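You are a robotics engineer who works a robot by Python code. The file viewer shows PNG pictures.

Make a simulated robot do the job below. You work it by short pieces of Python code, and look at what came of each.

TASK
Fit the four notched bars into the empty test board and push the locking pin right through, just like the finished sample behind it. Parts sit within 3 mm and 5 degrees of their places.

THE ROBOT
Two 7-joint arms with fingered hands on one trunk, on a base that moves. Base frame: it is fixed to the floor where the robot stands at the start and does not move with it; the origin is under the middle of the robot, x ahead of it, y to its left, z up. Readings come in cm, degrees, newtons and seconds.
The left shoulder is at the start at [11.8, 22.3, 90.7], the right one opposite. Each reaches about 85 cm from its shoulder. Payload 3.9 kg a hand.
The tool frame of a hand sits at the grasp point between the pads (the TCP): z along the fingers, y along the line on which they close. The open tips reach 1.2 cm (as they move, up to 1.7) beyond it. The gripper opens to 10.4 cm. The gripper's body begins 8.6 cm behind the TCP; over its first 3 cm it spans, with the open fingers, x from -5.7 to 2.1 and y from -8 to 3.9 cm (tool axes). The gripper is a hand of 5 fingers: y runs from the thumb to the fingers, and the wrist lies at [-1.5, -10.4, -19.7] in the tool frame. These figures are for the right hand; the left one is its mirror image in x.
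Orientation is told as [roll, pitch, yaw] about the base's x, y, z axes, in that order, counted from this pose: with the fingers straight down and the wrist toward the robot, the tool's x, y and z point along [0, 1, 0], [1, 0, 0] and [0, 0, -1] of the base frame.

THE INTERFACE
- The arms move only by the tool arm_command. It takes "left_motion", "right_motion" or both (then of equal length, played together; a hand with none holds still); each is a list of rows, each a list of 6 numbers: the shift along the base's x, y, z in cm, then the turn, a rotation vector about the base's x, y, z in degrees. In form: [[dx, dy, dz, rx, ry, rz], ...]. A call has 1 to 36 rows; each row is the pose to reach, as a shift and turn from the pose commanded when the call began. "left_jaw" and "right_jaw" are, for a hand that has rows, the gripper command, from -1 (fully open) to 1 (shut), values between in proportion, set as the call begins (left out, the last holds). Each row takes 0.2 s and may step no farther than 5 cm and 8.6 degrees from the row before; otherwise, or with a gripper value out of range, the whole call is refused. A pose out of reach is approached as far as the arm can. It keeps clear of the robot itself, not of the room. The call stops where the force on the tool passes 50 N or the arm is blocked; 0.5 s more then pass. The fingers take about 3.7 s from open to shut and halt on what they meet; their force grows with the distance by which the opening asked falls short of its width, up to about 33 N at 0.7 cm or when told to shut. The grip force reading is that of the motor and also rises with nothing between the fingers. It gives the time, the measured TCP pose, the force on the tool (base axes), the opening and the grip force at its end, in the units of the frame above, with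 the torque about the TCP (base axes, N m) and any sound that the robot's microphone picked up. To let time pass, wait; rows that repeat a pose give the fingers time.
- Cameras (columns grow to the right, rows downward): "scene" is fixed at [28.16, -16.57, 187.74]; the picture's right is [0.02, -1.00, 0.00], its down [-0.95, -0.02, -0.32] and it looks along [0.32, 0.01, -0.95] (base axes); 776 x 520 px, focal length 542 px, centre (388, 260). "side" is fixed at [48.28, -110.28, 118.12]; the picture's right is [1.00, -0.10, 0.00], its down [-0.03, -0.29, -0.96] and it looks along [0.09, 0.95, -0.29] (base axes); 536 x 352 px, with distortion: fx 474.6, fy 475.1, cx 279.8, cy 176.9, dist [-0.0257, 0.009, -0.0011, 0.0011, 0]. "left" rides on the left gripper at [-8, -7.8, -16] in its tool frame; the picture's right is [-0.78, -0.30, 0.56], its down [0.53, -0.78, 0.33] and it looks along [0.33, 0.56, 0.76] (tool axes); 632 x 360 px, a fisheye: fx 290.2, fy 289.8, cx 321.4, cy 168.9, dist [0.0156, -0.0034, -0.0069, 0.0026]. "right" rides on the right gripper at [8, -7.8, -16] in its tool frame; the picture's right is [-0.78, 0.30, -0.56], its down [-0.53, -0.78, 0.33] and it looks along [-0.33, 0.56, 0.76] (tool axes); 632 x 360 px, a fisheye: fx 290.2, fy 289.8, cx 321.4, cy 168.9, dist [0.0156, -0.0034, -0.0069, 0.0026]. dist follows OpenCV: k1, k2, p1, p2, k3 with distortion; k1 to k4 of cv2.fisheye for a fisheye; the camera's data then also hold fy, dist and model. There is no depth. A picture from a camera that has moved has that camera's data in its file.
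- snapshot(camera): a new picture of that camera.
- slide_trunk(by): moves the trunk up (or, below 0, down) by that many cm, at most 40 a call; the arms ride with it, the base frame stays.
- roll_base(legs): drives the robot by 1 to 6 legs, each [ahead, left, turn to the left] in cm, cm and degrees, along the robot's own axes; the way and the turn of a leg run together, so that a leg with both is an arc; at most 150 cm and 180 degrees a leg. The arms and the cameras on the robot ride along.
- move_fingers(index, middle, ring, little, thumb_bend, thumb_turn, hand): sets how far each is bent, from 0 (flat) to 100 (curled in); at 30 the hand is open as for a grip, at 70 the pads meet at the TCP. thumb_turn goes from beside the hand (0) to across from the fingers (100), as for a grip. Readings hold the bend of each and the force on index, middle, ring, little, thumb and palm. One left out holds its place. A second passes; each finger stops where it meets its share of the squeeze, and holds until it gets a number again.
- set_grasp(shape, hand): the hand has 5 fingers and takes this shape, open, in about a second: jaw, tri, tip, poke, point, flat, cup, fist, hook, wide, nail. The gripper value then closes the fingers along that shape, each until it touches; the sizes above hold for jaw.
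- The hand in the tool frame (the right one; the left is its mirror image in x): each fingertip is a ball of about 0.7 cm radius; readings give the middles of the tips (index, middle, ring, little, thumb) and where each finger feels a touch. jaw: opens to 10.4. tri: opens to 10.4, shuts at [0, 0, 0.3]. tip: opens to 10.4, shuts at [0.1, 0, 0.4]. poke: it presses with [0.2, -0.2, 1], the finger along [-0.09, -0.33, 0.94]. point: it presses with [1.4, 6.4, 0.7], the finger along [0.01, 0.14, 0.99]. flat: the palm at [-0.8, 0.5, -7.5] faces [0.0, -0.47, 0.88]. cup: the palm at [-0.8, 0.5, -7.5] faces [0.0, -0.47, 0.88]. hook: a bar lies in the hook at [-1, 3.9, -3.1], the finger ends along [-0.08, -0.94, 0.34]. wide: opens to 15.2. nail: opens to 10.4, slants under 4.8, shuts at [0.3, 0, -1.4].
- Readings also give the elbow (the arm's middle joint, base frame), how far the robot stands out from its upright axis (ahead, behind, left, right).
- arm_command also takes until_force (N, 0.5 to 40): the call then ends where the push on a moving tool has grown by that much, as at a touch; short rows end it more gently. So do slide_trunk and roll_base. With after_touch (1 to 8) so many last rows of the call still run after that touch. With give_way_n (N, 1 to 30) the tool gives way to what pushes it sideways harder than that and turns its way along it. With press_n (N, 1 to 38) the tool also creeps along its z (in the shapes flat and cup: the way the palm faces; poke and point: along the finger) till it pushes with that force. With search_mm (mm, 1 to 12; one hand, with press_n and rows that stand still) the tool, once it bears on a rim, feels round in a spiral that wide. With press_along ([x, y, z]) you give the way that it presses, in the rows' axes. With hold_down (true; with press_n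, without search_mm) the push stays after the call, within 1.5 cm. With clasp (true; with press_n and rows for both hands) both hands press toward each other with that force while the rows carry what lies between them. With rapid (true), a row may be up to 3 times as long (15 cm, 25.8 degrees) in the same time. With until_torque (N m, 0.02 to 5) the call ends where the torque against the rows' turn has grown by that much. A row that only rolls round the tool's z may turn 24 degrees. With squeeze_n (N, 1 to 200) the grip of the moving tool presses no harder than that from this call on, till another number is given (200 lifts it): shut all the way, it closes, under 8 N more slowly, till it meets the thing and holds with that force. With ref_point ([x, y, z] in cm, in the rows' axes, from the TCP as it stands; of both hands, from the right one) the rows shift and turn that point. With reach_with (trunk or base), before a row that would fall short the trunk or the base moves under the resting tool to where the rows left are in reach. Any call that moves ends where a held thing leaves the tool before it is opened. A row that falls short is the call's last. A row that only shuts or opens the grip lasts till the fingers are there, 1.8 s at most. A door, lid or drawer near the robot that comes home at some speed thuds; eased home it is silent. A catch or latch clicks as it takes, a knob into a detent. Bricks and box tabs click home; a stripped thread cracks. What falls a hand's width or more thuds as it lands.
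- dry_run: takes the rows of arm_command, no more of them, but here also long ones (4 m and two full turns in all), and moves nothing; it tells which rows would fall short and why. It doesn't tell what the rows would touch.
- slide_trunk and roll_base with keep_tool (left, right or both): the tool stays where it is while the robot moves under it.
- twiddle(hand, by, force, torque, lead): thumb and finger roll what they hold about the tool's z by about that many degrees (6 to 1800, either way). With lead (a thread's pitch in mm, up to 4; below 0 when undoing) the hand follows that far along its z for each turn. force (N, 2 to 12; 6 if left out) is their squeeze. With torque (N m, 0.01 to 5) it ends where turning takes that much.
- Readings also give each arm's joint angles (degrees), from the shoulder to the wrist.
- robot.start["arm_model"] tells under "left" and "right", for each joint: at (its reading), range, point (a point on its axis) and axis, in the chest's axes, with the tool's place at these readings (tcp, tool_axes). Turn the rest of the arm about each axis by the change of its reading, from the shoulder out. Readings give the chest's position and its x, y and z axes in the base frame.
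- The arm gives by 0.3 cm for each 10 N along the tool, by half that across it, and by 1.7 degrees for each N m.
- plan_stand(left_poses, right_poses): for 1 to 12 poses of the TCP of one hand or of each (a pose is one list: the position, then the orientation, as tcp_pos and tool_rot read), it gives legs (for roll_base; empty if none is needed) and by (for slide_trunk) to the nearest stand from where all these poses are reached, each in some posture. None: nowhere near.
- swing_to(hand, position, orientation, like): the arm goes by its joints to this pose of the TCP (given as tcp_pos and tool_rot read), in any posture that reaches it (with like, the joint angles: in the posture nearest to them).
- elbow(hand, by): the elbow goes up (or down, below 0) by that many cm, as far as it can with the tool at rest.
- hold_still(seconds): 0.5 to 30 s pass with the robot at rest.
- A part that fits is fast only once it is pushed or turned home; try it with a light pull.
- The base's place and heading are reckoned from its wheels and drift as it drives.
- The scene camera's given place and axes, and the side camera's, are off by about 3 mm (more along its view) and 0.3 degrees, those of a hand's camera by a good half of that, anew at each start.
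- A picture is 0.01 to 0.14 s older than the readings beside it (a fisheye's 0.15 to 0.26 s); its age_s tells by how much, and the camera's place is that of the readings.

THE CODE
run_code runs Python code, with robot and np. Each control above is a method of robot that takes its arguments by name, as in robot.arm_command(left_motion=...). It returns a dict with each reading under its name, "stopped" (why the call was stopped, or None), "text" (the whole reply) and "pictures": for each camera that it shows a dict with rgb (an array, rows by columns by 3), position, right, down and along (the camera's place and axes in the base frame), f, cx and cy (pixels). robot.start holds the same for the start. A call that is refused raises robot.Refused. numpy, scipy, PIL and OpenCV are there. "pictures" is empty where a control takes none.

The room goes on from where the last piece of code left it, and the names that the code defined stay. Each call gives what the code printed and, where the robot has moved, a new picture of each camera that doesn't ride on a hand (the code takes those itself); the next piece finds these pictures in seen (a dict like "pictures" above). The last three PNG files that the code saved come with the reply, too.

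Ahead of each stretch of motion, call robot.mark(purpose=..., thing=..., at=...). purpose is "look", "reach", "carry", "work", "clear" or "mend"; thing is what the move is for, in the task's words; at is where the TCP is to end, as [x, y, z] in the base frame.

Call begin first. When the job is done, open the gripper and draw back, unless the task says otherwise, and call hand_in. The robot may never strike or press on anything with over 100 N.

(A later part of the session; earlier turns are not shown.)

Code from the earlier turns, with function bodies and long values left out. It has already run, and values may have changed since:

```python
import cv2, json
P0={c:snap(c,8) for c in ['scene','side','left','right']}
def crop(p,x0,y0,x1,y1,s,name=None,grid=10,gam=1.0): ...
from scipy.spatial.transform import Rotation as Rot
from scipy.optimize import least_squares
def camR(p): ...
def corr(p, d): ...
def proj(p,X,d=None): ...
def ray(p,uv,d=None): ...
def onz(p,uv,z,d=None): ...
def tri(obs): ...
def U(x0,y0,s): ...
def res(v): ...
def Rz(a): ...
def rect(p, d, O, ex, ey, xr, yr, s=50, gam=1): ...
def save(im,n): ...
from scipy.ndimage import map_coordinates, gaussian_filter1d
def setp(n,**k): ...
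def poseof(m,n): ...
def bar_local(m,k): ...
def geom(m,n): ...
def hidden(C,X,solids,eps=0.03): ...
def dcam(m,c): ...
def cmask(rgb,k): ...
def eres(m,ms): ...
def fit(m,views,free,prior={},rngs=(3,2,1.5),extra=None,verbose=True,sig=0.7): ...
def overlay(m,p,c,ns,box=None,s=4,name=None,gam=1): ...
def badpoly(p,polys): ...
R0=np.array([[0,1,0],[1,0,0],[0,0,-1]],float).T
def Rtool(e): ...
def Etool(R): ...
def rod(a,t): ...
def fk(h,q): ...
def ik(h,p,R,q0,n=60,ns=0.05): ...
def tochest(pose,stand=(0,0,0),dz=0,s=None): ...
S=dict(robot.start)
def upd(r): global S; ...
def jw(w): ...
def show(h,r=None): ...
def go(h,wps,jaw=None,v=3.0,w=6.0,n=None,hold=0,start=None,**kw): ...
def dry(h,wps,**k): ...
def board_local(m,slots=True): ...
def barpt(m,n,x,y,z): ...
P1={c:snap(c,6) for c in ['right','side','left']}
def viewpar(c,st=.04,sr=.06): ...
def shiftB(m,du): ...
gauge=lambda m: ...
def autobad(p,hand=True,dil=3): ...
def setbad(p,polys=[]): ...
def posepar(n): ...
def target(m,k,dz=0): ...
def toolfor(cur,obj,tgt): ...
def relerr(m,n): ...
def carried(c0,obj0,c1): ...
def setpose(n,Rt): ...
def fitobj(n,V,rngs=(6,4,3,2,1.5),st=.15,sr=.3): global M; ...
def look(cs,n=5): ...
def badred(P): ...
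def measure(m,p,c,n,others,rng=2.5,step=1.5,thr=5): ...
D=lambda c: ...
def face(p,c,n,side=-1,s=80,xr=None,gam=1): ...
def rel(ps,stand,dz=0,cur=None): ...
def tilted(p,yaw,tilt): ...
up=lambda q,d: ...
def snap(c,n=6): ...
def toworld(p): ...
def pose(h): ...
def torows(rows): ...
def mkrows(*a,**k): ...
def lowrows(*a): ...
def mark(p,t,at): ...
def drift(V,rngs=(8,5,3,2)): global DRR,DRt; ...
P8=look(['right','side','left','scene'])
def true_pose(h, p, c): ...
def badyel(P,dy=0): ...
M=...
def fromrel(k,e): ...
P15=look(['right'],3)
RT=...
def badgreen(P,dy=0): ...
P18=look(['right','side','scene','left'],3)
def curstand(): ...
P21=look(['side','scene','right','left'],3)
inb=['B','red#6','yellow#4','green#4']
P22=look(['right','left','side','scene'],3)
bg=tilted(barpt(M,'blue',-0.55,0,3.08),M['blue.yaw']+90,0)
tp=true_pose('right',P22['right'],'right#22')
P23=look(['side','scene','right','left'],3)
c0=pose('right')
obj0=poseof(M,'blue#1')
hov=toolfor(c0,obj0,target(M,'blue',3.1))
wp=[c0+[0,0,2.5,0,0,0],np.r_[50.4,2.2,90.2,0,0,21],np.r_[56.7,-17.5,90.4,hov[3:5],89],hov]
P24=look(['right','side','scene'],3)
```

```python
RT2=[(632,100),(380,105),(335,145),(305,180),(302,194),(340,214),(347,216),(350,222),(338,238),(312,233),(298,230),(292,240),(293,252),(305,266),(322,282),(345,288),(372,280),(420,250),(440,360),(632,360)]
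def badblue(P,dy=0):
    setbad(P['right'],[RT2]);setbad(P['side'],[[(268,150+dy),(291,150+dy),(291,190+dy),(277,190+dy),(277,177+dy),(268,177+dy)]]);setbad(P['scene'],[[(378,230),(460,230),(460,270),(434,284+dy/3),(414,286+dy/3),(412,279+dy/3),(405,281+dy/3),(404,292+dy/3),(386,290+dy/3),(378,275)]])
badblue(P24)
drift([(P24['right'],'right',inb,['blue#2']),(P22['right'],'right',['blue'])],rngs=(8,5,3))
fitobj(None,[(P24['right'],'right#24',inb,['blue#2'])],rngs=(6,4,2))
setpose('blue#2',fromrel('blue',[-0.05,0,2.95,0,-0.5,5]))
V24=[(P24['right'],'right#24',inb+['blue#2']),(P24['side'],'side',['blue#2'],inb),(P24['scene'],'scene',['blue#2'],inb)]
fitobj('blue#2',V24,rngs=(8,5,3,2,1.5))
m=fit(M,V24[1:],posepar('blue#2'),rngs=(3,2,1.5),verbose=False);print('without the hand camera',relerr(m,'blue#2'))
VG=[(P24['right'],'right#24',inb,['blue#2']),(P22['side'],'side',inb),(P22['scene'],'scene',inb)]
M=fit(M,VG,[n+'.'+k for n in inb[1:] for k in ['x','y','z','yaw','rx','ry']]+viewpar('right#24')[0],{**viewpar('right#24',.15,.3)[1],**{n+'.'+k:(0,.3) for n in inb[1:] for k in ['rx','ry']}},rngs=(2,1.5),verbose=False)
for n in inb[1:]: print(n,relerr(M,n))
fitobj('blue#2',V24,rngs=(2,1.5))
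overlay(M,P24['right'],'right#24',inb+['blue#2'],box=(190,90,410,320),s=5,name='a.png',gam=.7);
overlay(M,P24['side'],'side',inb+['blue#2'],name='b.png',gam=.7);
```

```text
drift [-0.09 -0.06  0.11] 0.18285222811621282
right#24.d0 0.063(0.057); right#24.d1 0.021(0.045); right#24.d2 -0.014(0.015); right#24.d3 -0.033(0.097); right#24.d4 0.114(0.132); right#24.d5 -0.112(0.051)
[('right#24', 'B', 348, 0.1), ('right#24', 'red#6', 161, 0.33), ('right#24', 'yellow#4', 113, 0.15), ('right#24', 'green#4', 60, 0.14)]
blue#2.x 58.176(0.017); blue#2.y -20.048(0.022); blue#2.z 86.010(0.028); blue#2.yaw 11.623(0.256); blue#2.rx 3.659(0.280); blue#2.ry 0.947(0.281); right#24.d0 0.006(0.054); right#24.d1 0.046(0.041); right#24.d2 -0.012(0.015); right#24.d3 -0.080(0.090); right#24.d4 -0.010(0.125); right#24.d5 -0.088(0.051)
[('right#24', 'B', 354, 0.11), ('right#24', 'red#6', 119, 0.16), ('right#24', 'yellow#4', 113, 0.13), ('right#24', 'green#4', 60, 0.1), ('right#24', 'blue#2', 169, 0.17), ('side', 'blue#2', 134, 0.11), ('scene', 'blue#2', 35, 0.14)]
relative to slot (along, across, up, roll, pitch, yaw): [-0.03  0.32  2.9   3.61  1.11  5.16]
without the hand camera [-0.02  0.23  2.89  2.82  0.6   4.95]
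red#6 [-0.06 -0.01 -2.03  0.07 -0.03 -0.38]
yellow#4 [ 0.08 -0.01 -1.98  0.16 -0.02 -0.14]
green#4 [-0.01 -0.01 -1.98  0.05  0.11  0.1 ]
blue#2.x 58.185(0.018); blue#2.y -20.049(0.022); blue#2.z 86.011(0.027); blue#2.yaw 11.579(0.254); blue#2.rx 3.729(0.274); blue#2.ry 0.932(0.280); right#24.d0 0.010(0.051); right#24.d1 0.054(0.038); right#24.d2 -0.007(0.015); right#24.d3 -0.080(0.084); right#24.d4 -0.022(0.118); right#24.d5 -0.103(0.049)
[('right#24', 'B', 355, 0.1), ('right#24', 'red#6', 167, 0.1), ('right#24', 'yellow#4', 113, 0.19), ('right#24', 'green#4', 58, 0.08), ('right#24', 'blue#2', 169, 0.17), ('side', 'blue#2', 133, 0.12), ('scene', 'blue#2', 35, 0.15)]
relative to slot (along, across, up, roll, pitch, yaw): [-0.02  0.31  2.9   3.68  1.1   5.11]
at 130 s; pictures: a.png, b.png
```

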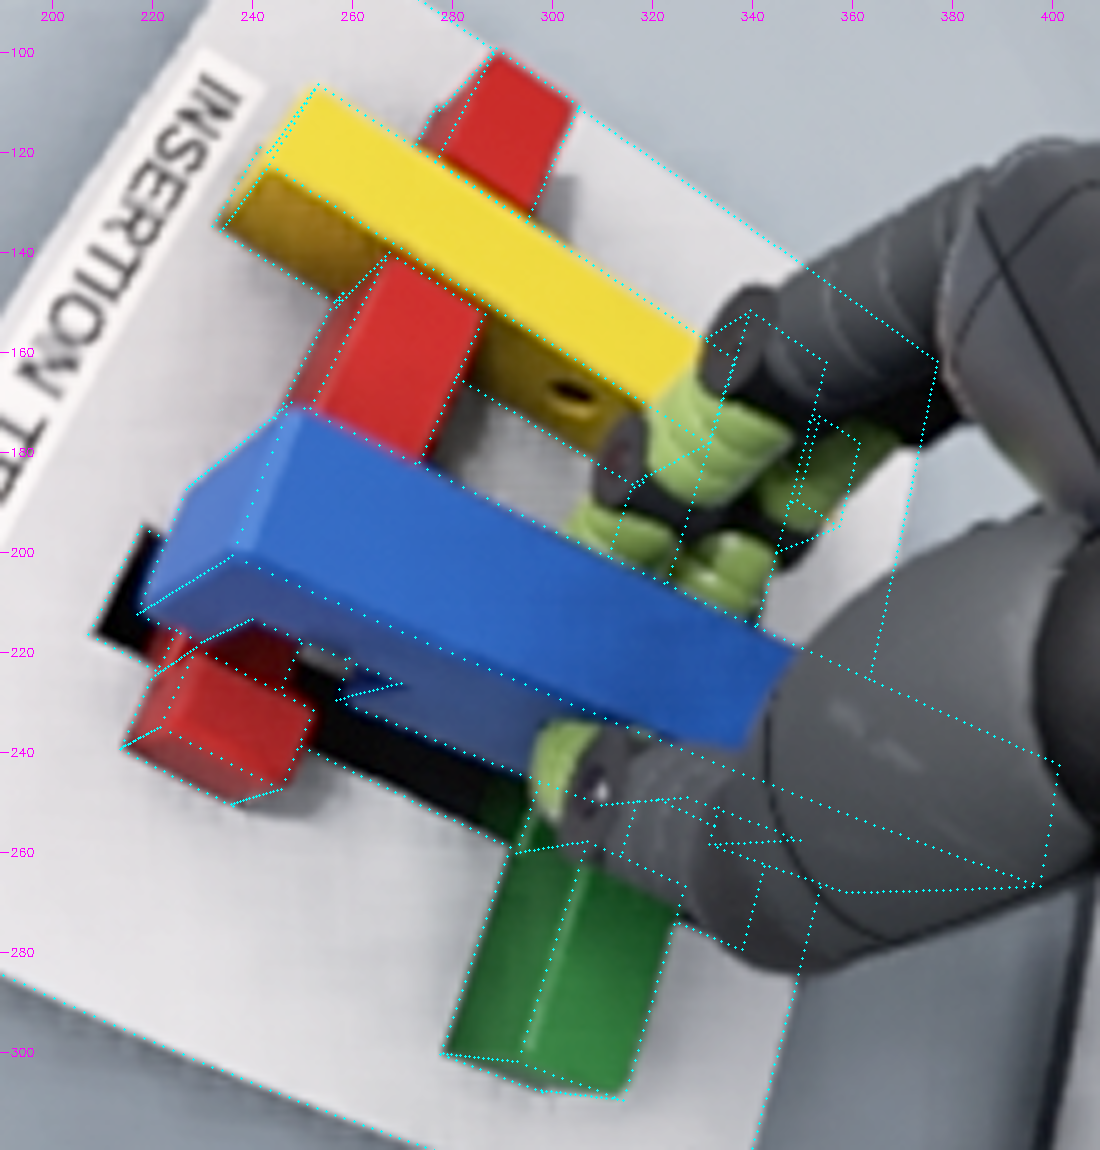

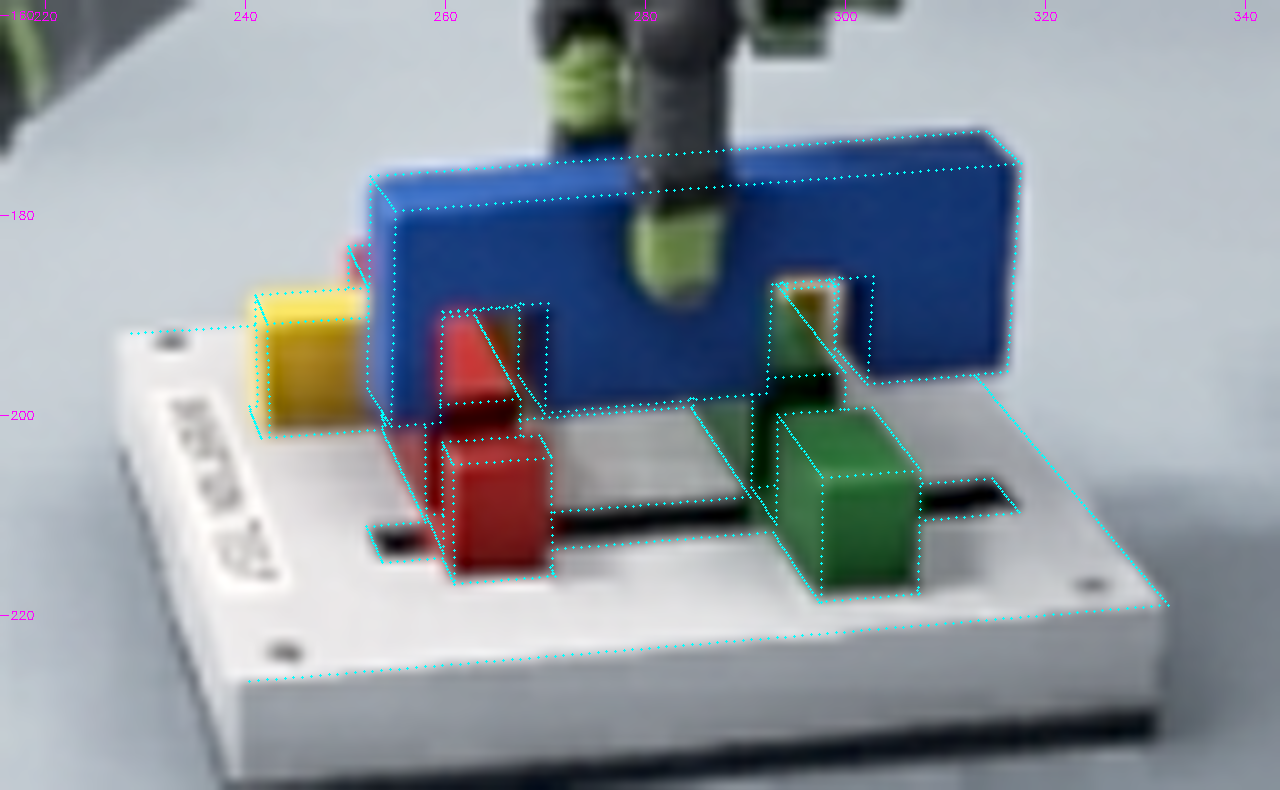

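```python
c0=pose('right');obj0=fromrel('blue',[-0.02,0.29,2.9,3.4,0.95,5.05])
q1=toolfor(c0,obj0,target(M,'blue',2.5));q=toolfor(c0,obj0,target(M,'blue',0.55));print(q);print(dry('right',[q1,q,up(q,-2.8)]))
r=go('right',[q1,q],v=1.0,w=3.5,hold=2);print(S['right_fingertips'])
P25=look(['right','side','scene'],3);badblue(P25,11)
setpose('blue#3',carried(c0,obj0,pose('right')));print('predicted',relerr(M,'blue#3'))
fitobj(None,[(P25['right'],'right#25',inb,['blue#3'])],rngs=(6,4,2))
V25=[(P25['right'],'right#25',inb+['blue#3']),(P25['side'],'side',['blue#3'],inb),(P25['scene'],'scene',['blue#3'],inb)]
fitobj('blue#3',V25,rngs=(4,3,2,1.5))
m=fit(M,V25[1:],posepar('blue#3'),rngs=(2,1.5),verbose=False);print('without the hand camera',relerr(m,'blue#3'))
overlay(M,P25['right'],'right#25',inb+['blue#3'],box=(190,90,410,320),s=5,name='a.png',gam=.7);
overlay(M,P25['side'],'side',inb+['blue#3'],name='b.png',gam=.7);
```

```text
[ 57.56 -20.15  86.73  -1.11   3.52  89.52]
every row is in reach
right fingertips at the last pose, as now bent (base frame): [[56.7, -19.0, 83.6], [58.4, -18.8, 83.7], [59.9, -20.1, 90.8], [61.1, -20.3, 91.2], [57.5, -21.6, 83.9]]
stopped: None | t 131.7 | pos [57.57, -20.2, 87.01] rot [-1.2, 3.4, 89.4] F [-0.6, -0.6, -0.7] T [0.03, 0.02, 0.0] w 1.24 gf 15.2 ff [5.7, 7.2, 0.0, 0.1, 13.5, 0.0]
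[[0.93, 1.18, 0.4], [-0.92, 1.33, 0.4], [-2.49, -0.36, -6.6], [-3.7, -0.58, -7.01], [0.02, -1.65, 0.33]]
predicted [-0.03  0.01  0.83  0.1  -0.11 -0.  ]
right#25.d0 -0.073(0.046); right#25.d1 0.064(0.035); right#25.d2 0.083(0.012); right#25.d3 0.021(0.081); right#25.d4 0.114(0.117); right#25.d5 -0.151(0.046)
[('right#25', 'B', 348, 0.11), ('right#25', 'red#6', 205, 0.19), ('right#25', 'yellow#4', 138, 0.26), ('right#25', 'green#4', 35, 0.13)]
blue#3.x 58.277(0.020); blue#3.y -20.393(0.024); blue#3.z 83.763(0.030); blue#3.yaw 3.556(0.237); blue#3.rx 0.747(0.305); blue#3.ry 0.356(0.320); right#25.d0 -0.077(0.047); right#25.d1 0.068(0.035); right#25.d2 0.082(0.012); right#25.d3 0.012(0.082); right#25.d4 0.103(0.119); right#25.d5 -0.150(0.048)
[('right#25', 'B', 349, 0.1), ('right#25', 'red#6', 204, 0.2), ('right#25', 'yellow#4', 137, 0.28), ('right#25', 'green#4', 32, 0.12), ('right#25', 'blue#3', 166, 0.15), ('side', 'blue#3', 82, 0.21), ('scene', 'blue#3', 27, 0.2)]
relative to slot (along, across, up, roll, pitch, yaw): [ 0.04 -0.04  0.65  0.76  0.34 -2.88]
without the hand camera [ 0.1  -0.03  0.65  1.91 -0.57 -4.19]
at 132 s; pictures: scene, side, a.png, b.png
```

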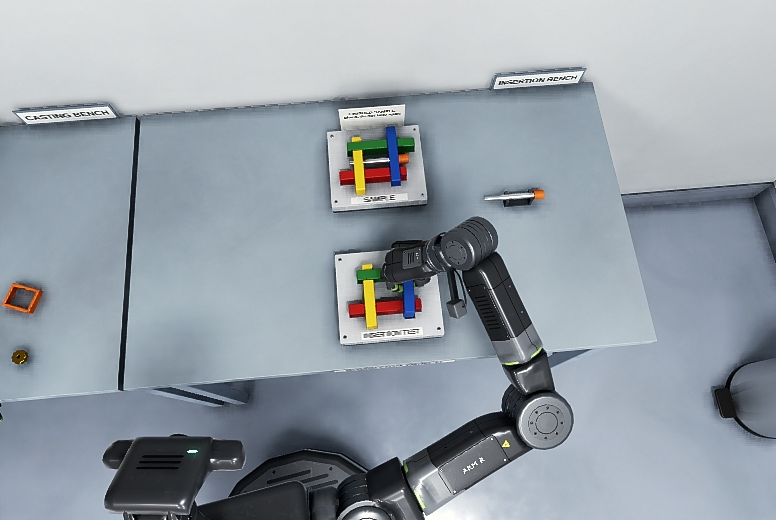

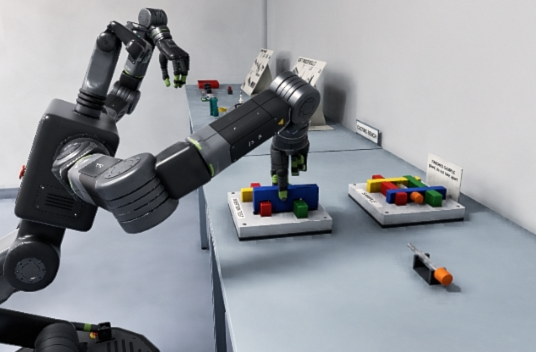

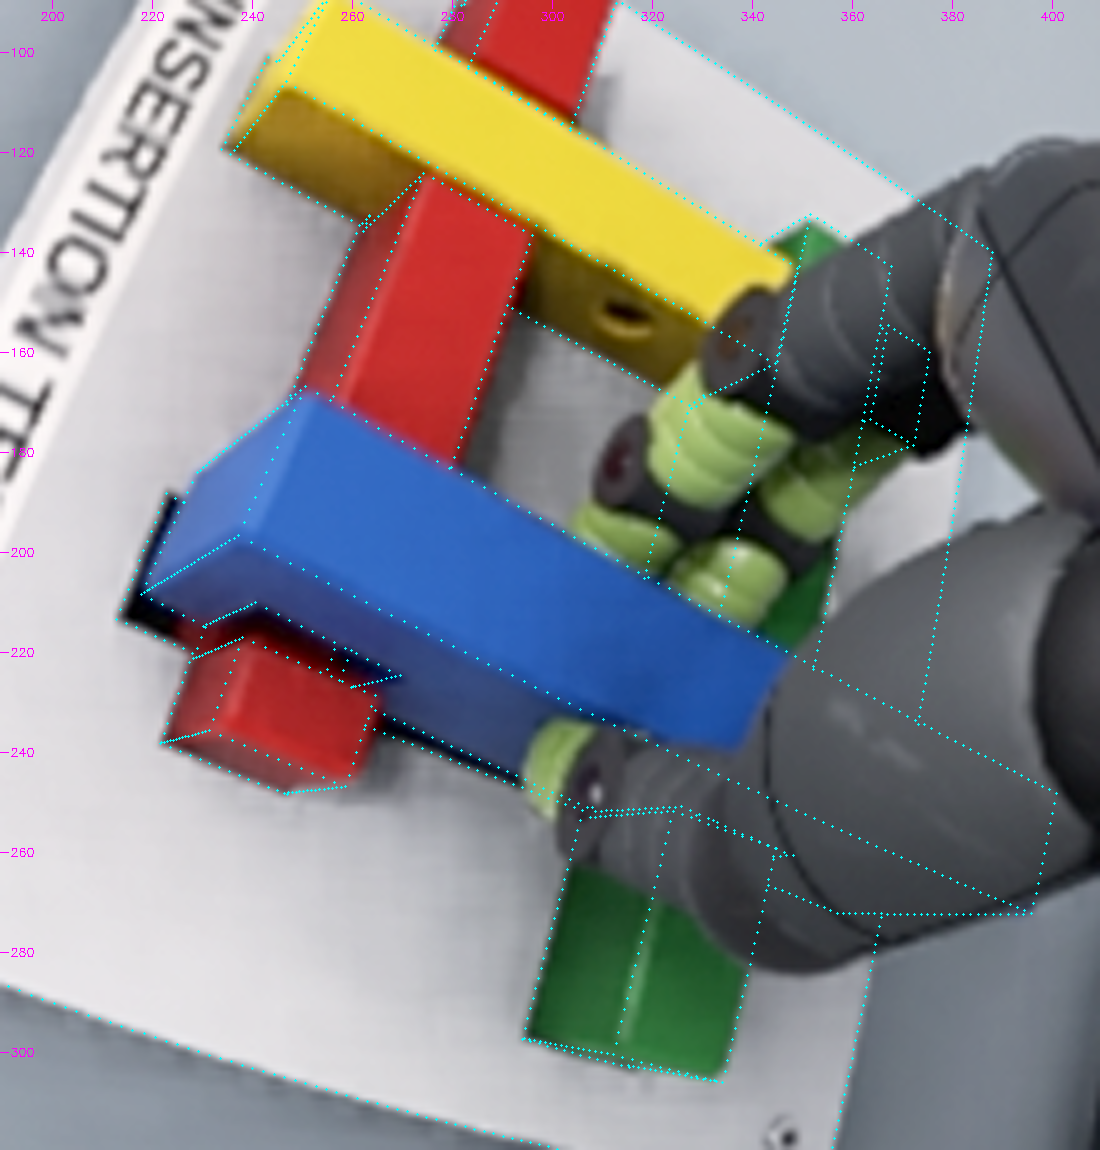

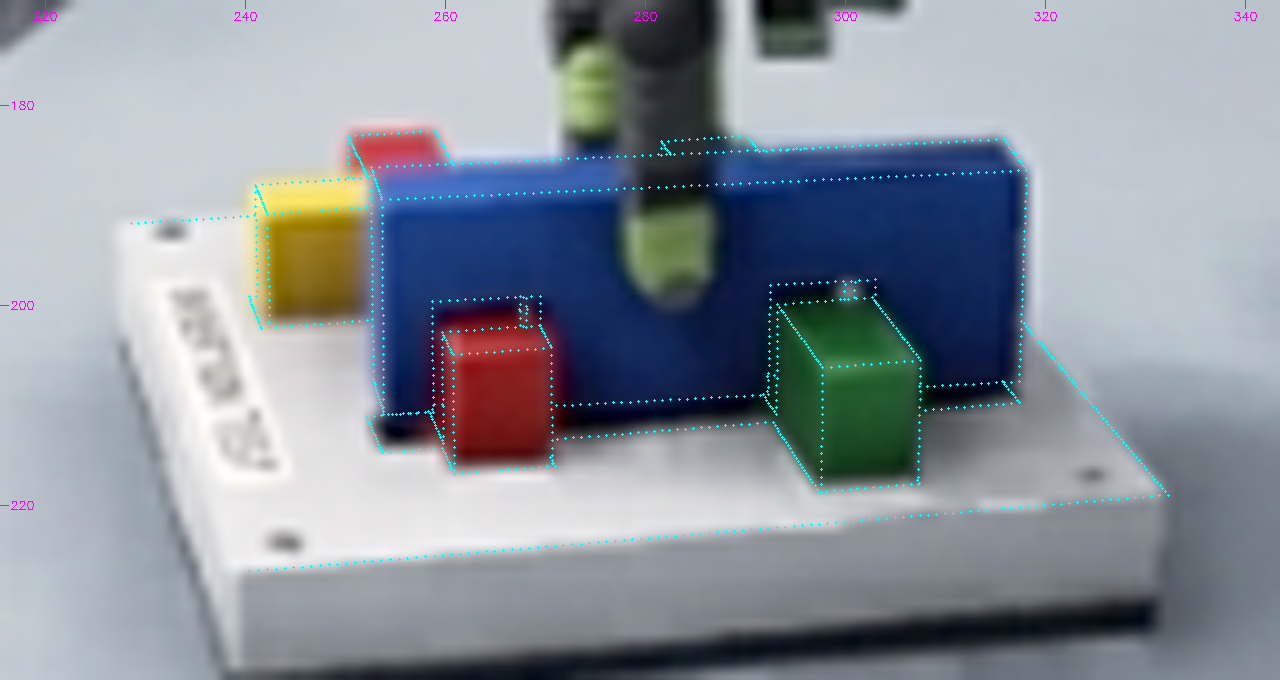

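```python
c0=pose('right');obj0=fromrel('blue',[0.04,-0.03,0.66,0.6,0.0,-2.3])
rows=lowrows('right',c0,obj0,'blue',[.5,.35,.22,.1,-.02,-.15,-.3,-.5,-.75,-1.0,-1.3,-1.6,-1.8,-1.95,-2.1,-2.2])
r=upd(robot.arm_command(right_motion=rows,until_force=5));show('right');print(S['right_touch'],S['right_fingertips'])
P26={c:snap(c,2) for c in ['right','side','scene']}
setpose('blue#4',carried(c0,obj0,pose('right')));print('predicted',relerr(M,'blue#4'))
overlay(M,P26['right'],'right#25',inb+['blue#4'],box=(190,80,410,320),s=5,name='a.png',gam=.7);
overlay(M,P26['side'],'side',inb+['blue#4'],name='b.png',gam=.7);
```

```text
stopped: stopped in row 16 (right hand): the force on the tool changed by as much as was asked; the commanded pose now lies on the row's line, as far along as the tool got | t 135.8 | pos [57.5, -20.16, 84.32] rot [-1.1, 4.3, 91.3] F [0.0, 0.0, 0.5] T [-0.04, 0.04, 0.06] w 1.36 gf 14.4 ff [5.1, 8.3, 0.0, 0.1, 15.1, 0.0]
[[0.9, 0.73, 0.44], [-1.01, 0.82, 0.42], None, None, [-0.14, -1.19, 0.18]] [[0.93, 1.18, 0.4], [-1.01, 1.29, 0.33], [-2.49, -0.36, -6.6], [-3.7, -0.58, -7.01], [0.06, -1.6, 0.3]]
predicted [-0.03 -0.01 -2.03 -0.29  0.18 -0.41]
at 136 s; pictures: scene, side, a.png, b.png
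```

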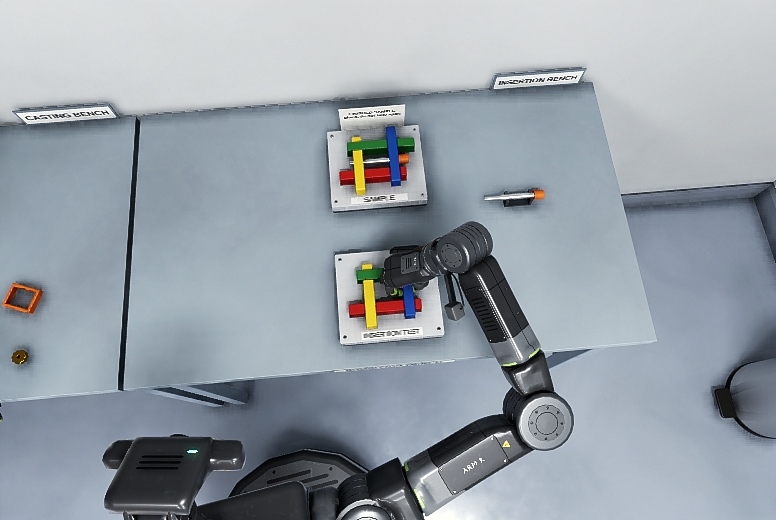

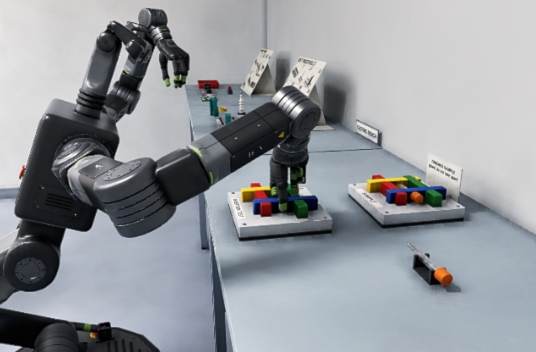

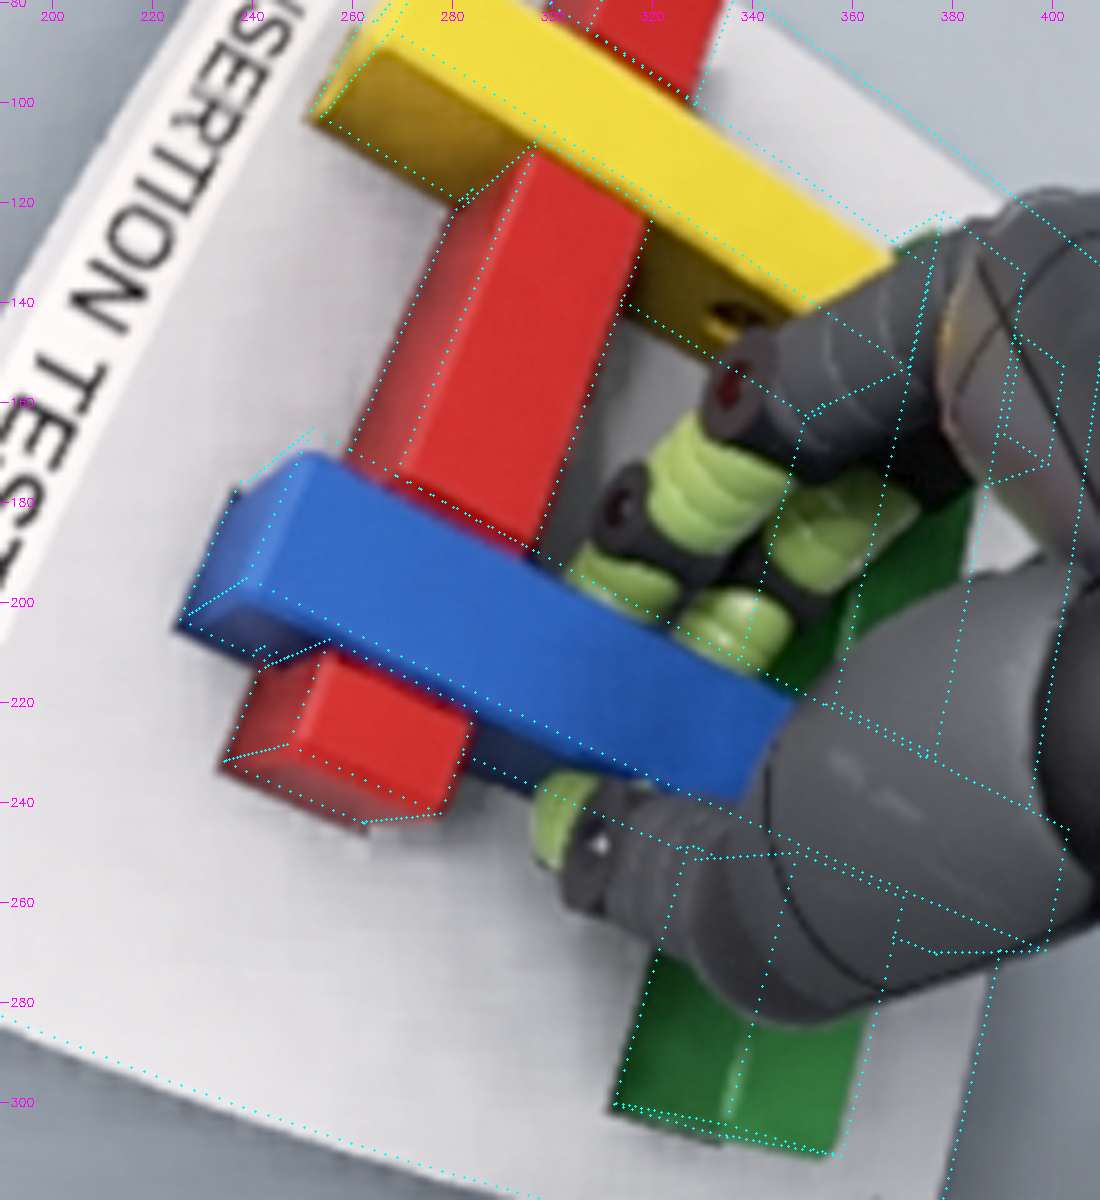

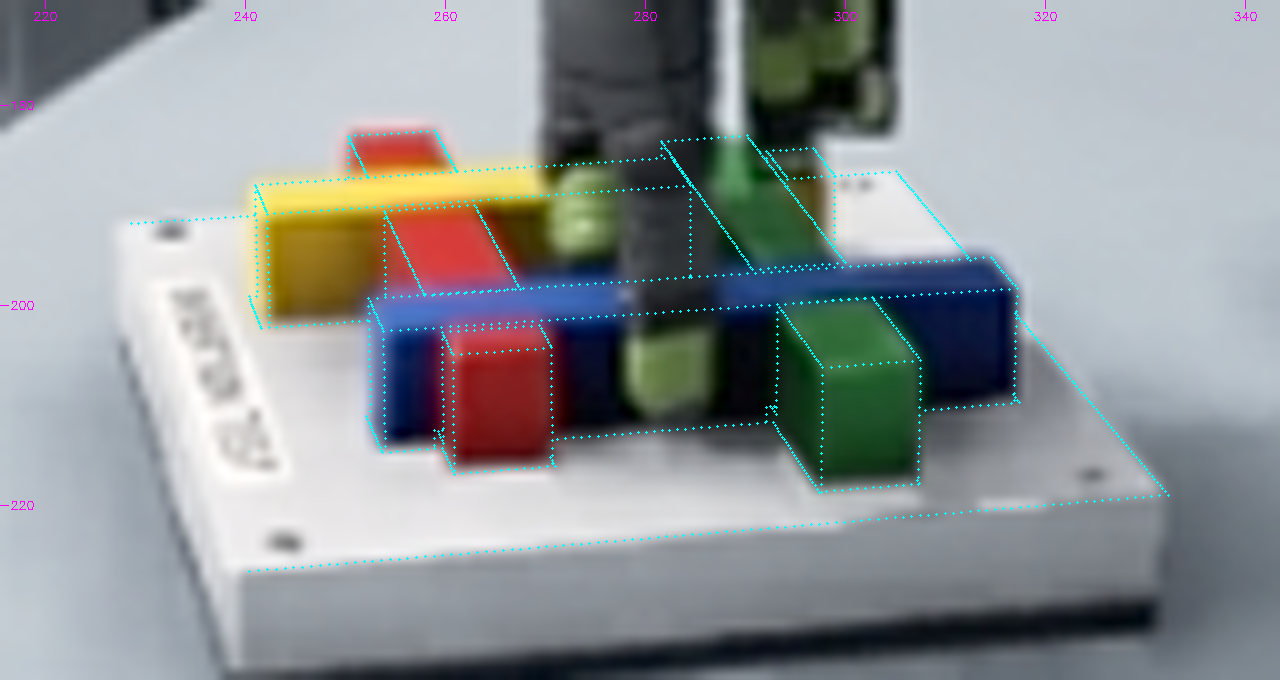

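```python
setp('pin',rh=1.0,lh=2.2,r1=.47,l1=7.0,r2=.33,l2=10.4)
setp('pin#0',x=79.5,y=-47.1,z=82.3,yaw=96.4,ry=0,rx=0)
def pinpts(m,n,C):
    R,t=poseof(m,n);a=R[:,0];w=C-t;w=w-a*(w@a);dist=np.linalg.norm(w);w/=dist;b=np.cross(a,w);X=[];Tn=[];K=[]
    for kind,(r_,x0,x1) in enumerate([(m['pin.rh'],-m['pin.lh']+.25,-.2),(m['pin.r1'],.3,m['pin.l1']-.3),(m['pin.r2'],m['pin.l1']+.3,m['pin.l2']-.3)]):
        for sg in(1,-1):
            o=r_*(w*r_/dist+sg*b*np.sqrt(1-(r_/dist)**2))
            for x in np.linspace(x0,x1,[10,30,14][kind]): X.append(t+a*x+o);Tn.append(a);K.append(kind)
    for kind,(r_,x,out) in enumerate([(m['pin.rh']-.03,-m['pin.lh'],-1),(m['pin.rh']-.03,0,1),(m['pin.r2']-.05,m['pin.l2'],1)]):
        facing=((C-t)@a-x)*out>0
        for th in np.radians(np.linspace(-65,65,[11,12,5][kind])):
            sg=-1 if facing else 1
            X.append(t+a*x+r_*(sg*w*np.cos(th)+b*np.sin(th)));Tn.append(-sg*w*np.sin(th)+b*np.cos(th));K.append(3+kind)
    return np.array(X),np.array(Tn),np.array(K)
def pinover(m,p,c,n,s=None,box=None,gam=1,more=[]):
    d=dcam(m,c);R,C=corr(p,d);X,_,_=pinpts(m,n,C);Q=proj(p,np.vstack([X]+more),d);h,w=p['rgb'].shape[:2]
    box=box or (max(0,int(Q[:,0].min())-8),max(0,int(Q[:,1].min())-8),min(w,int(Q[:,0].max())+10),min(h,int(Q[:,1].max())+10))
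    s=s or max(2,min(12,int(690/(box[2]-box[0])),int(490/(box[3]-box[1]))))
    im=crop(p,*box,s,grid=10 if s>4 else 20,gam=gam)
    for q in Q: cv2.circle(im,(int(round((q[0]-box[0]+.5)*s-.5)),int(round((q[1]-box[1]+.5)*s-.5))),1,(0,255,0),-1)
    return im
def tile(ims,n=2):
    H=max(i.shape[0] for i in ims);W=max(i.shape[1] for i in ims);o=np.zeros((H*((len(ims)+n-1)//n),W*n,3),np.uint8)
    for k,i in enumerate(ims): o[k//n*H:k//n*H+i.shape[0],k%n*W:k%n*W+i.shape[1]]=i
    return o
def fitpin(m,PV,free,rngs=(3,2,1.2),prior={},wsh=.4,tips=[]):
    m=dict(m)
    for rng in rngs:
        ms=[]
        for p,c,n in PV:
            d=dcam(m,c);R,C=corr(p,d);X,Tn,K=pinpts(m,n,C);uv=proj(p,X,d);tg=proj(p,X+Tn*1e-3,d)-uv;tg/=np.linalg.norm(tg,axis=1)[:,None];N=np.c_[-tg[:,1],tg[:,0]]
            s=np.arange(-rng-2,rng+2.01,.1);pts=uv[:,None]+N[:,None]*s[None,:,None];co=[pts[...,1],pts[...,0]]
            pr=np.stack([map_coordinates(p['rgb'][...,k].astype(float),co,order=3,mode='nearest') for k in range(3)],-1)
            g=np.linalg.norm(gaussian_filter1d(pr,4,axis=1,order=1,mode='nearest'),axis=2)*10
            mk=map_coordinates(cmask(p['rgb'],'orange').astype(float),co,order=1)>.5;x_=np.roll(mk,18,1)^np.roll(mk,-18,1);head=np.isin(K,[0,3,4])
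            sc=g*(x_|~head[:,None])*(g>=np.roll(g,1,1))*(g>=np.roll(g,-1,1))*(np.abs(s)<=np.where(head,rng,min(rng,1.5))[:,None])*np.exp(-.5*(s/rng)**2)
            j=sc.argmax(1);q=uv+N*s[j][:,None];h,w=p['rgb'].shape[:2];ok=(sc.max(1)>4)&(uv>2).all(1)&(uv[:,0]<w-3)&(uv[:,1]<h-3)
            if 'pbad' in p: ok&=~(map_coordinates(p['pbad'].astype(float),q[:,::-1].T,order=0)>.5)
            ms.append((p,d,C,n,ok,q,N,np.where(head,1,wsh)))
        x0=np.array([m[k] for k in free])
        def f(x):
            mm=dict(m);mm.update(zip(free,x));r=np.concatenate([(((proj(p,pinpts(mm,n,C)[0],d)-q)*N).sum(1)*w)[ok] for p,d,C,n,ok,q,N,w in ms])
            r=np.sign(r)*np.sqrt(np.log1p((r/(rng/3))**2))*(rng/3)/.7
            tr=[(proj(p,barpt(mm,n,mm['pin.l2'],0,0),dcam(m,c))[0]-uv)/.2 for p,c,n,uv in tips]
            return np.r_[r,[(mm[k]-a)/b for k,(a,b) in prior.items()],(x-x0)*.1,np.ravel(tr)]
        so=least_squares(f,x0,method='lm');m.update(zip(free,so.x))
    sd_=np.sqrt(np.diag(np.linalg.pinv(so.jac.T@so.jac)));print('; '.join('%s %.3f(%.3f)'%(k,m[k],s) for k,s in zip(free,sd_)))
    return m
PV=[(P0['scene'],'scene','pin#0'),(P0['side'],'side','pin#0'),(P1['right'],'right#1','pin#0'),(P8['right'],'right#8','pin#0'),(P8['left'],'left#8','pin#0'),(P15['right'],'right#15','pin#0')]
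M=fitpin(M,PV,['pin#0.x','pin#0.y','pin#0.z','pin.rh','pin.lh'],wsh=0.0)
save(tile([pinover(M,*v) for v in PV[:4]]),'a.png');save(tile([pinover(M,*PV[4],s=10),pinover(M,*PV[5],s=10)],1),'b.png')
# the yellow bar's hole seen from the right
R,t=poseof(M,'yellow#4');save(np.vstack([rect(P25['right'],D('right#25'),t-R[:,1]*M['bar.W']/2,R[:,0],R[:,2],(-2,3),(2,5),150,.7),rect(P18['side'],D('side'),t-R[:,1]*M['bar.W']/2,R[:,0],R[:,2],(-2,3),(2,5),150,.7)]),'c.png')
```

```text
pin#0.x 79.347(0.025); pin#0.y -47.459(0.026); pin#0.z 82.368(0.028); pin.rh 0.970(0.013); pin.lh 1.820(0.034)
at 136 s; pictures: a.png, b.png, c.png
```

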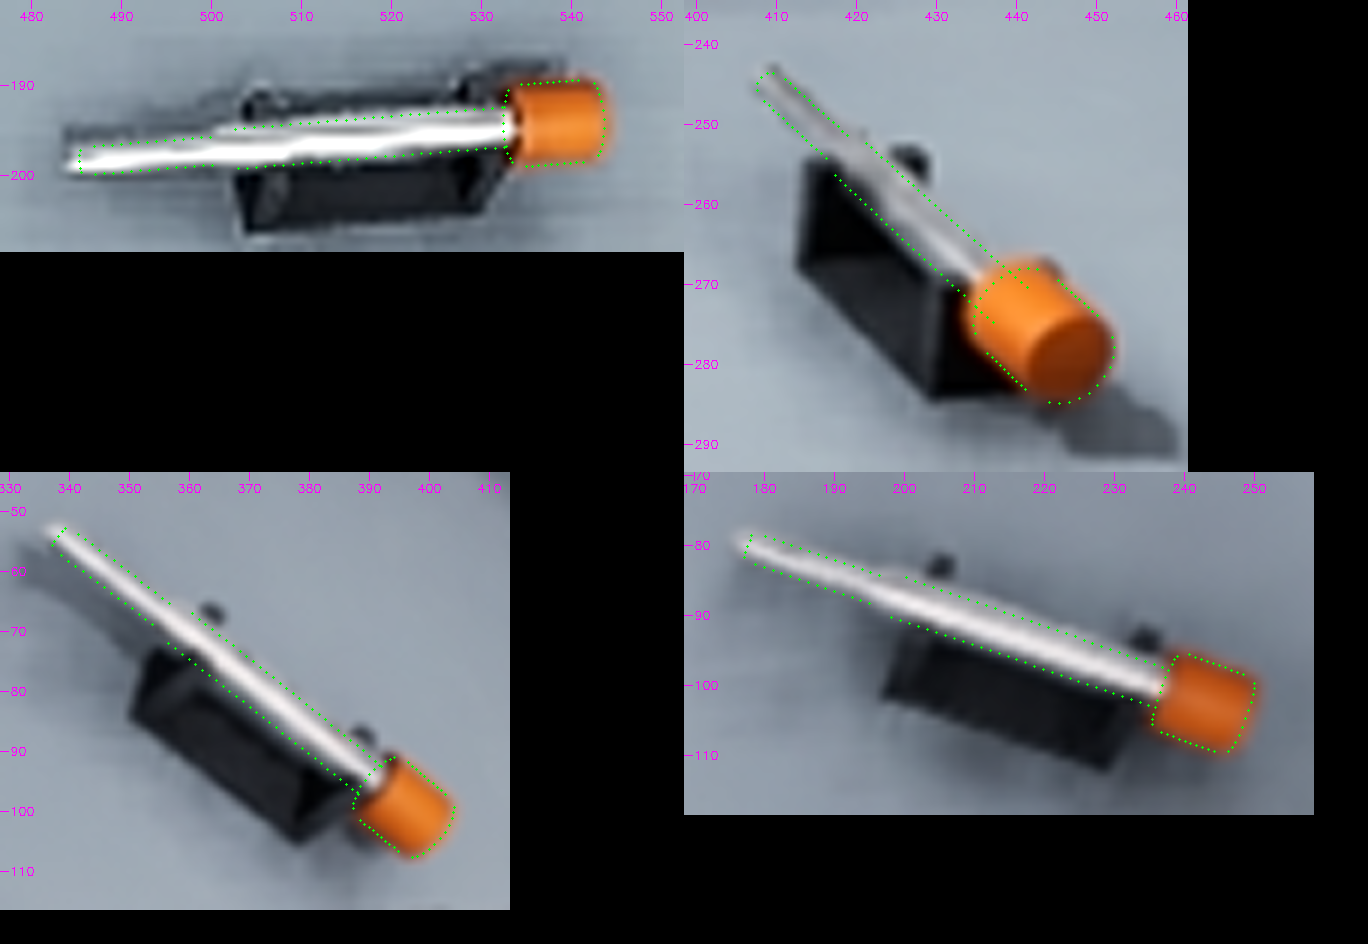

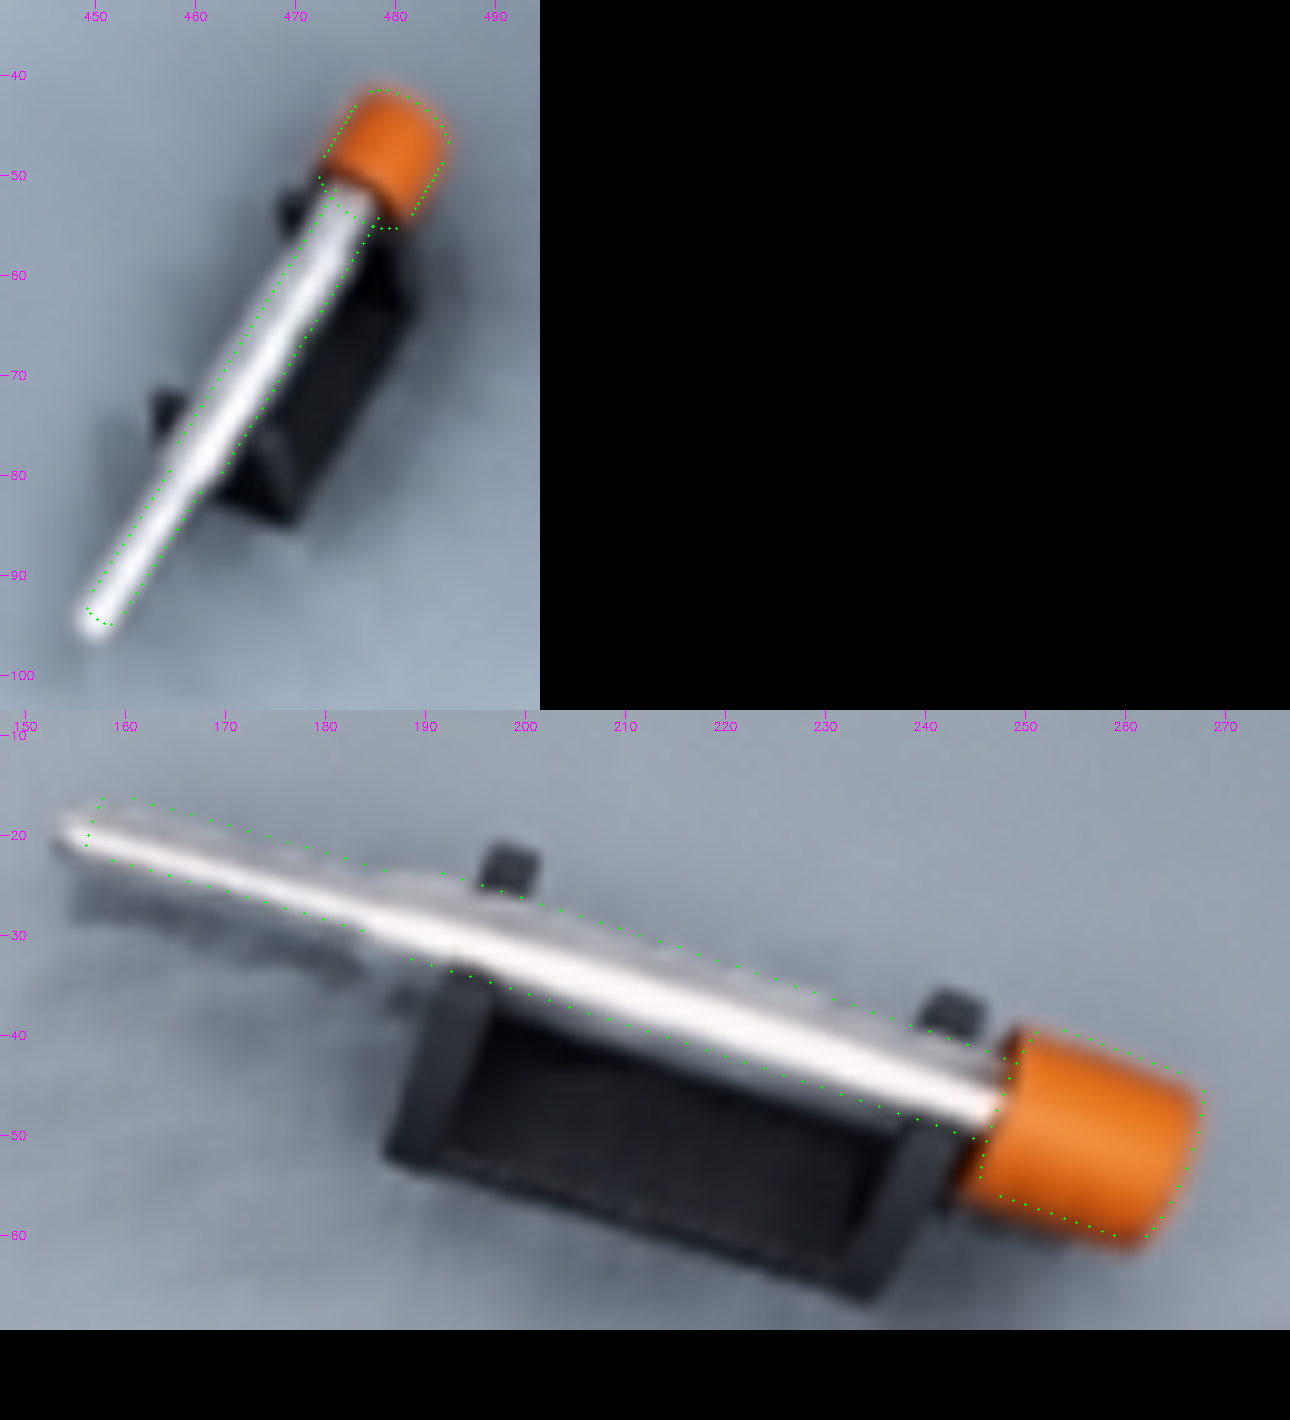

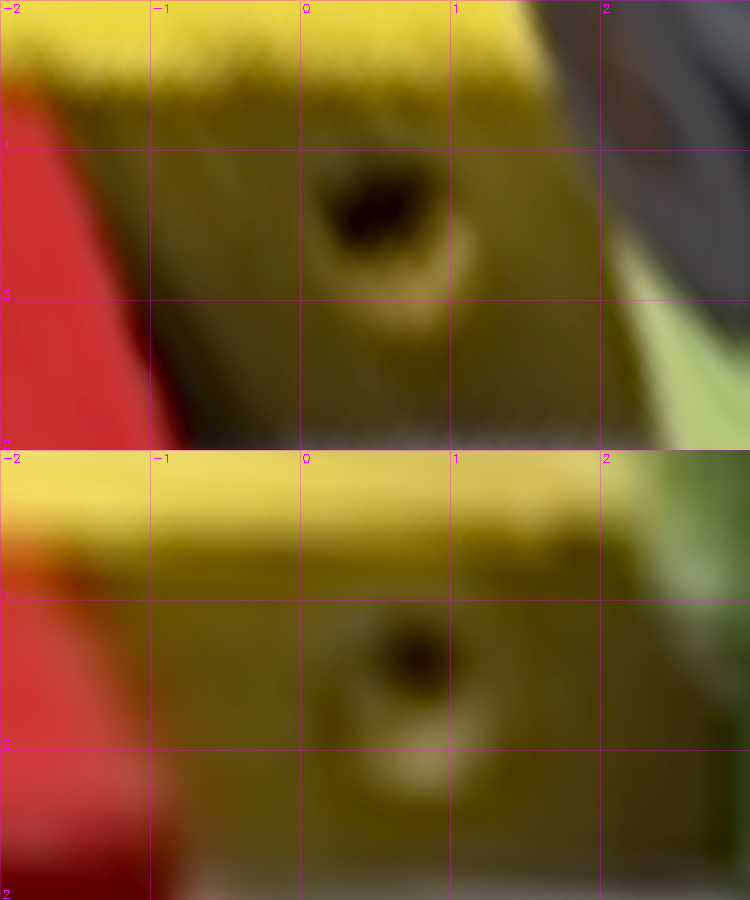

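```python
setp('pin',rh=1.0,lh=2.0,r1=.48,l1=6.9,r2=.32,l2=10.6)
M['pin#0.y']+=.12
M=fitpin(M,PV,['pin#0.x','pin#0.y','pin#0.z'],wsh=.3,rngs=(2,1.2))
def pintool(Rt,xh=-1.25,th=26,ph=15,tip=(0.05,-0.15,0.33)):
    R,t=Rt;Rt_=R@Rz(-90)@Rot.from_euler('y',-th,degrees=True).as_matrix()@R0@Rot.from_euler('y',ph,degrees=True).as_matrix()
    return np.r_[t+R[:,0]*xh-Rt_@np.array(tip),Etool(Rt_)]
RBm,tB=poseof(M,'B')
def pinat(vtip,du=0,dz=0): return RBm@Rz(90),tB+RBm@np.array([du,vtip-M['pin.l2'],1.42+dz])
pg=pintool(poseof(M,'pin#0'));print(pg,Rtool(pg[3:])@[-1.5,-10.4,-19.7])
q=pose('right')+[0,-0.2,4.5,0,0,0]
mark('clear','blue bar',q)
r=upd(robot.arm_command(right_motion=[[0,0,0.15,0,0,0]]*3,right_jaw=jw(3.8)));show('right')
if max(S['right_finger forces'])<1:
    r=go('right',[q],v=2.0,hold=1)
P27=look(['right','side','scene'],3)
print(dry('right',[up(pg,5),pg,up(pg,3),pintool(pinat(-7.5,0,2)),pintool(pinat(-5.3)),pintool(pinat(3.5)),pintool(pinat(4.5))],n=36))
setbad(P27['right'],[RT2,[(286,245),(345,235),(380,300),(286,295)]]);setbad(P27['side']);setbad(P27['scene'],[[(378,230),(460,230),(460,290),(378,290)]])
setpose('blue#4',target(M,'blue',-2))
fitobj(None,[(P27['right'],'right#27',inb,['blue#4'])],rngs=(6,4,2))
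fitobj('blue#4',[(P27['right'],'right#27',inb+['blue#4']),(P27['side'],'side',['blue#4'],inb),(P27['scene'],'scene',['blue#4'],inb)],rngs=(3,2,1.5))
inb=inb+['blue#4']
overlay(M,P27['right'],'right#27',inb,box=(190,90,410,320),s=5,name='a.png',gam=.7);
overlay(M,P27['side'],'side',inb,name='b.png',gam=.6);
```

```text
pin#0.x 79.346(0.023); pin#0.y -47.285(0.018); pin#0.z 82.378(0.026)
[ 79.5  -48.66  82.72  15.   -26.     6.4 ] [-16.68  -8.46  12.19]
stopped: None | t 136.8 | pos [57.47, -20.17, 84.42] rot [-1.1, 4.2, 91.2] F [0.3, -0.1, 0.1] T [-0.01, -0.01, 0.0] w 2.73 gf 0.1 ff [0.0, 0.2, 0.0, 0.0, 0.0, 0.0]
stopped: None | t 138.1 | pos [57.44, -20.37, 89.0] rot [-0.9, 4.3, 91.8] F [-0.4, -0.2, 0.2] T [0.01, 0.0, 0.01] w 3.8 gf 0.1 ff [0.0, 0.1, 0.1, 0.0, 0.1, 0.0]
right hand would fall short: row 15, 16, 17 (row 15: joint 4 at its end (1 is at the shoulder); short by 0.5 cm and 1.0 degrees; another posture of the arm reaches the last pose; with reach_with the robot looks for a place from which the rows are in reach)
right fingertips at the last pose, as now bent (base frame): [[60.1, -22.8, 85.7], [60.5, -24.5, 85.3], [55.6, -28.1, 88.6], [55.4, -29.5, 88.9], [55.5, -24.2, 83.3]]
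right#27.d0 -0.202(0.052); right#27.d1 0.022(0.036); right#27.d2 0.212(0.013); right#27.d3 -0.055(0.079); right#27.d4 -0.178(0.122); right#27.d5 -0.215(0.051)
[('right#27', 'B', 332, 0.11), ('right#27', 'red#6', 215, 0.18), ('right#27', 'yellow#4', 124, 0.23), ('right#27', 'green#4', 28, 0.21)]
blue#4.x 58.193(0.050); blue#4.y -20.169(0.089); blue#4.z 81.177(0.025); blue#4.yaw 5.943(0.213); blue#4.rx 2.820(1.142); blue#4.ry 0.099(0.400); right#27.d0 -0.184(0.055); right#27.d1 0.011(0.037); right#27.d2 0.215(0.014); right#27.d3 -0.030(0.082); right#27.d4 -0.137(0.127); right#27.d5 -0.210(0.053)
[('right#27', 'B', 334, 0.1), ('right#27', 'red#6', 209, 0.18), ('right#27', 'yellow#4', 123, 0.21), ('right#27', 'green#4', 26, 0.19), ('right#27', 'blue#4', 138, 0.13), ('side', 'blue#4', 78, 0.11), ('scene', 'blue#4', 35, 0.21)]
relative to slot (along, across, up, roll, pitch, yaw): [-0.02  0.19 -1.94  2.82  0.09 -0.49]
at 138 s; pictures: scene, side, a.png, b.png
```

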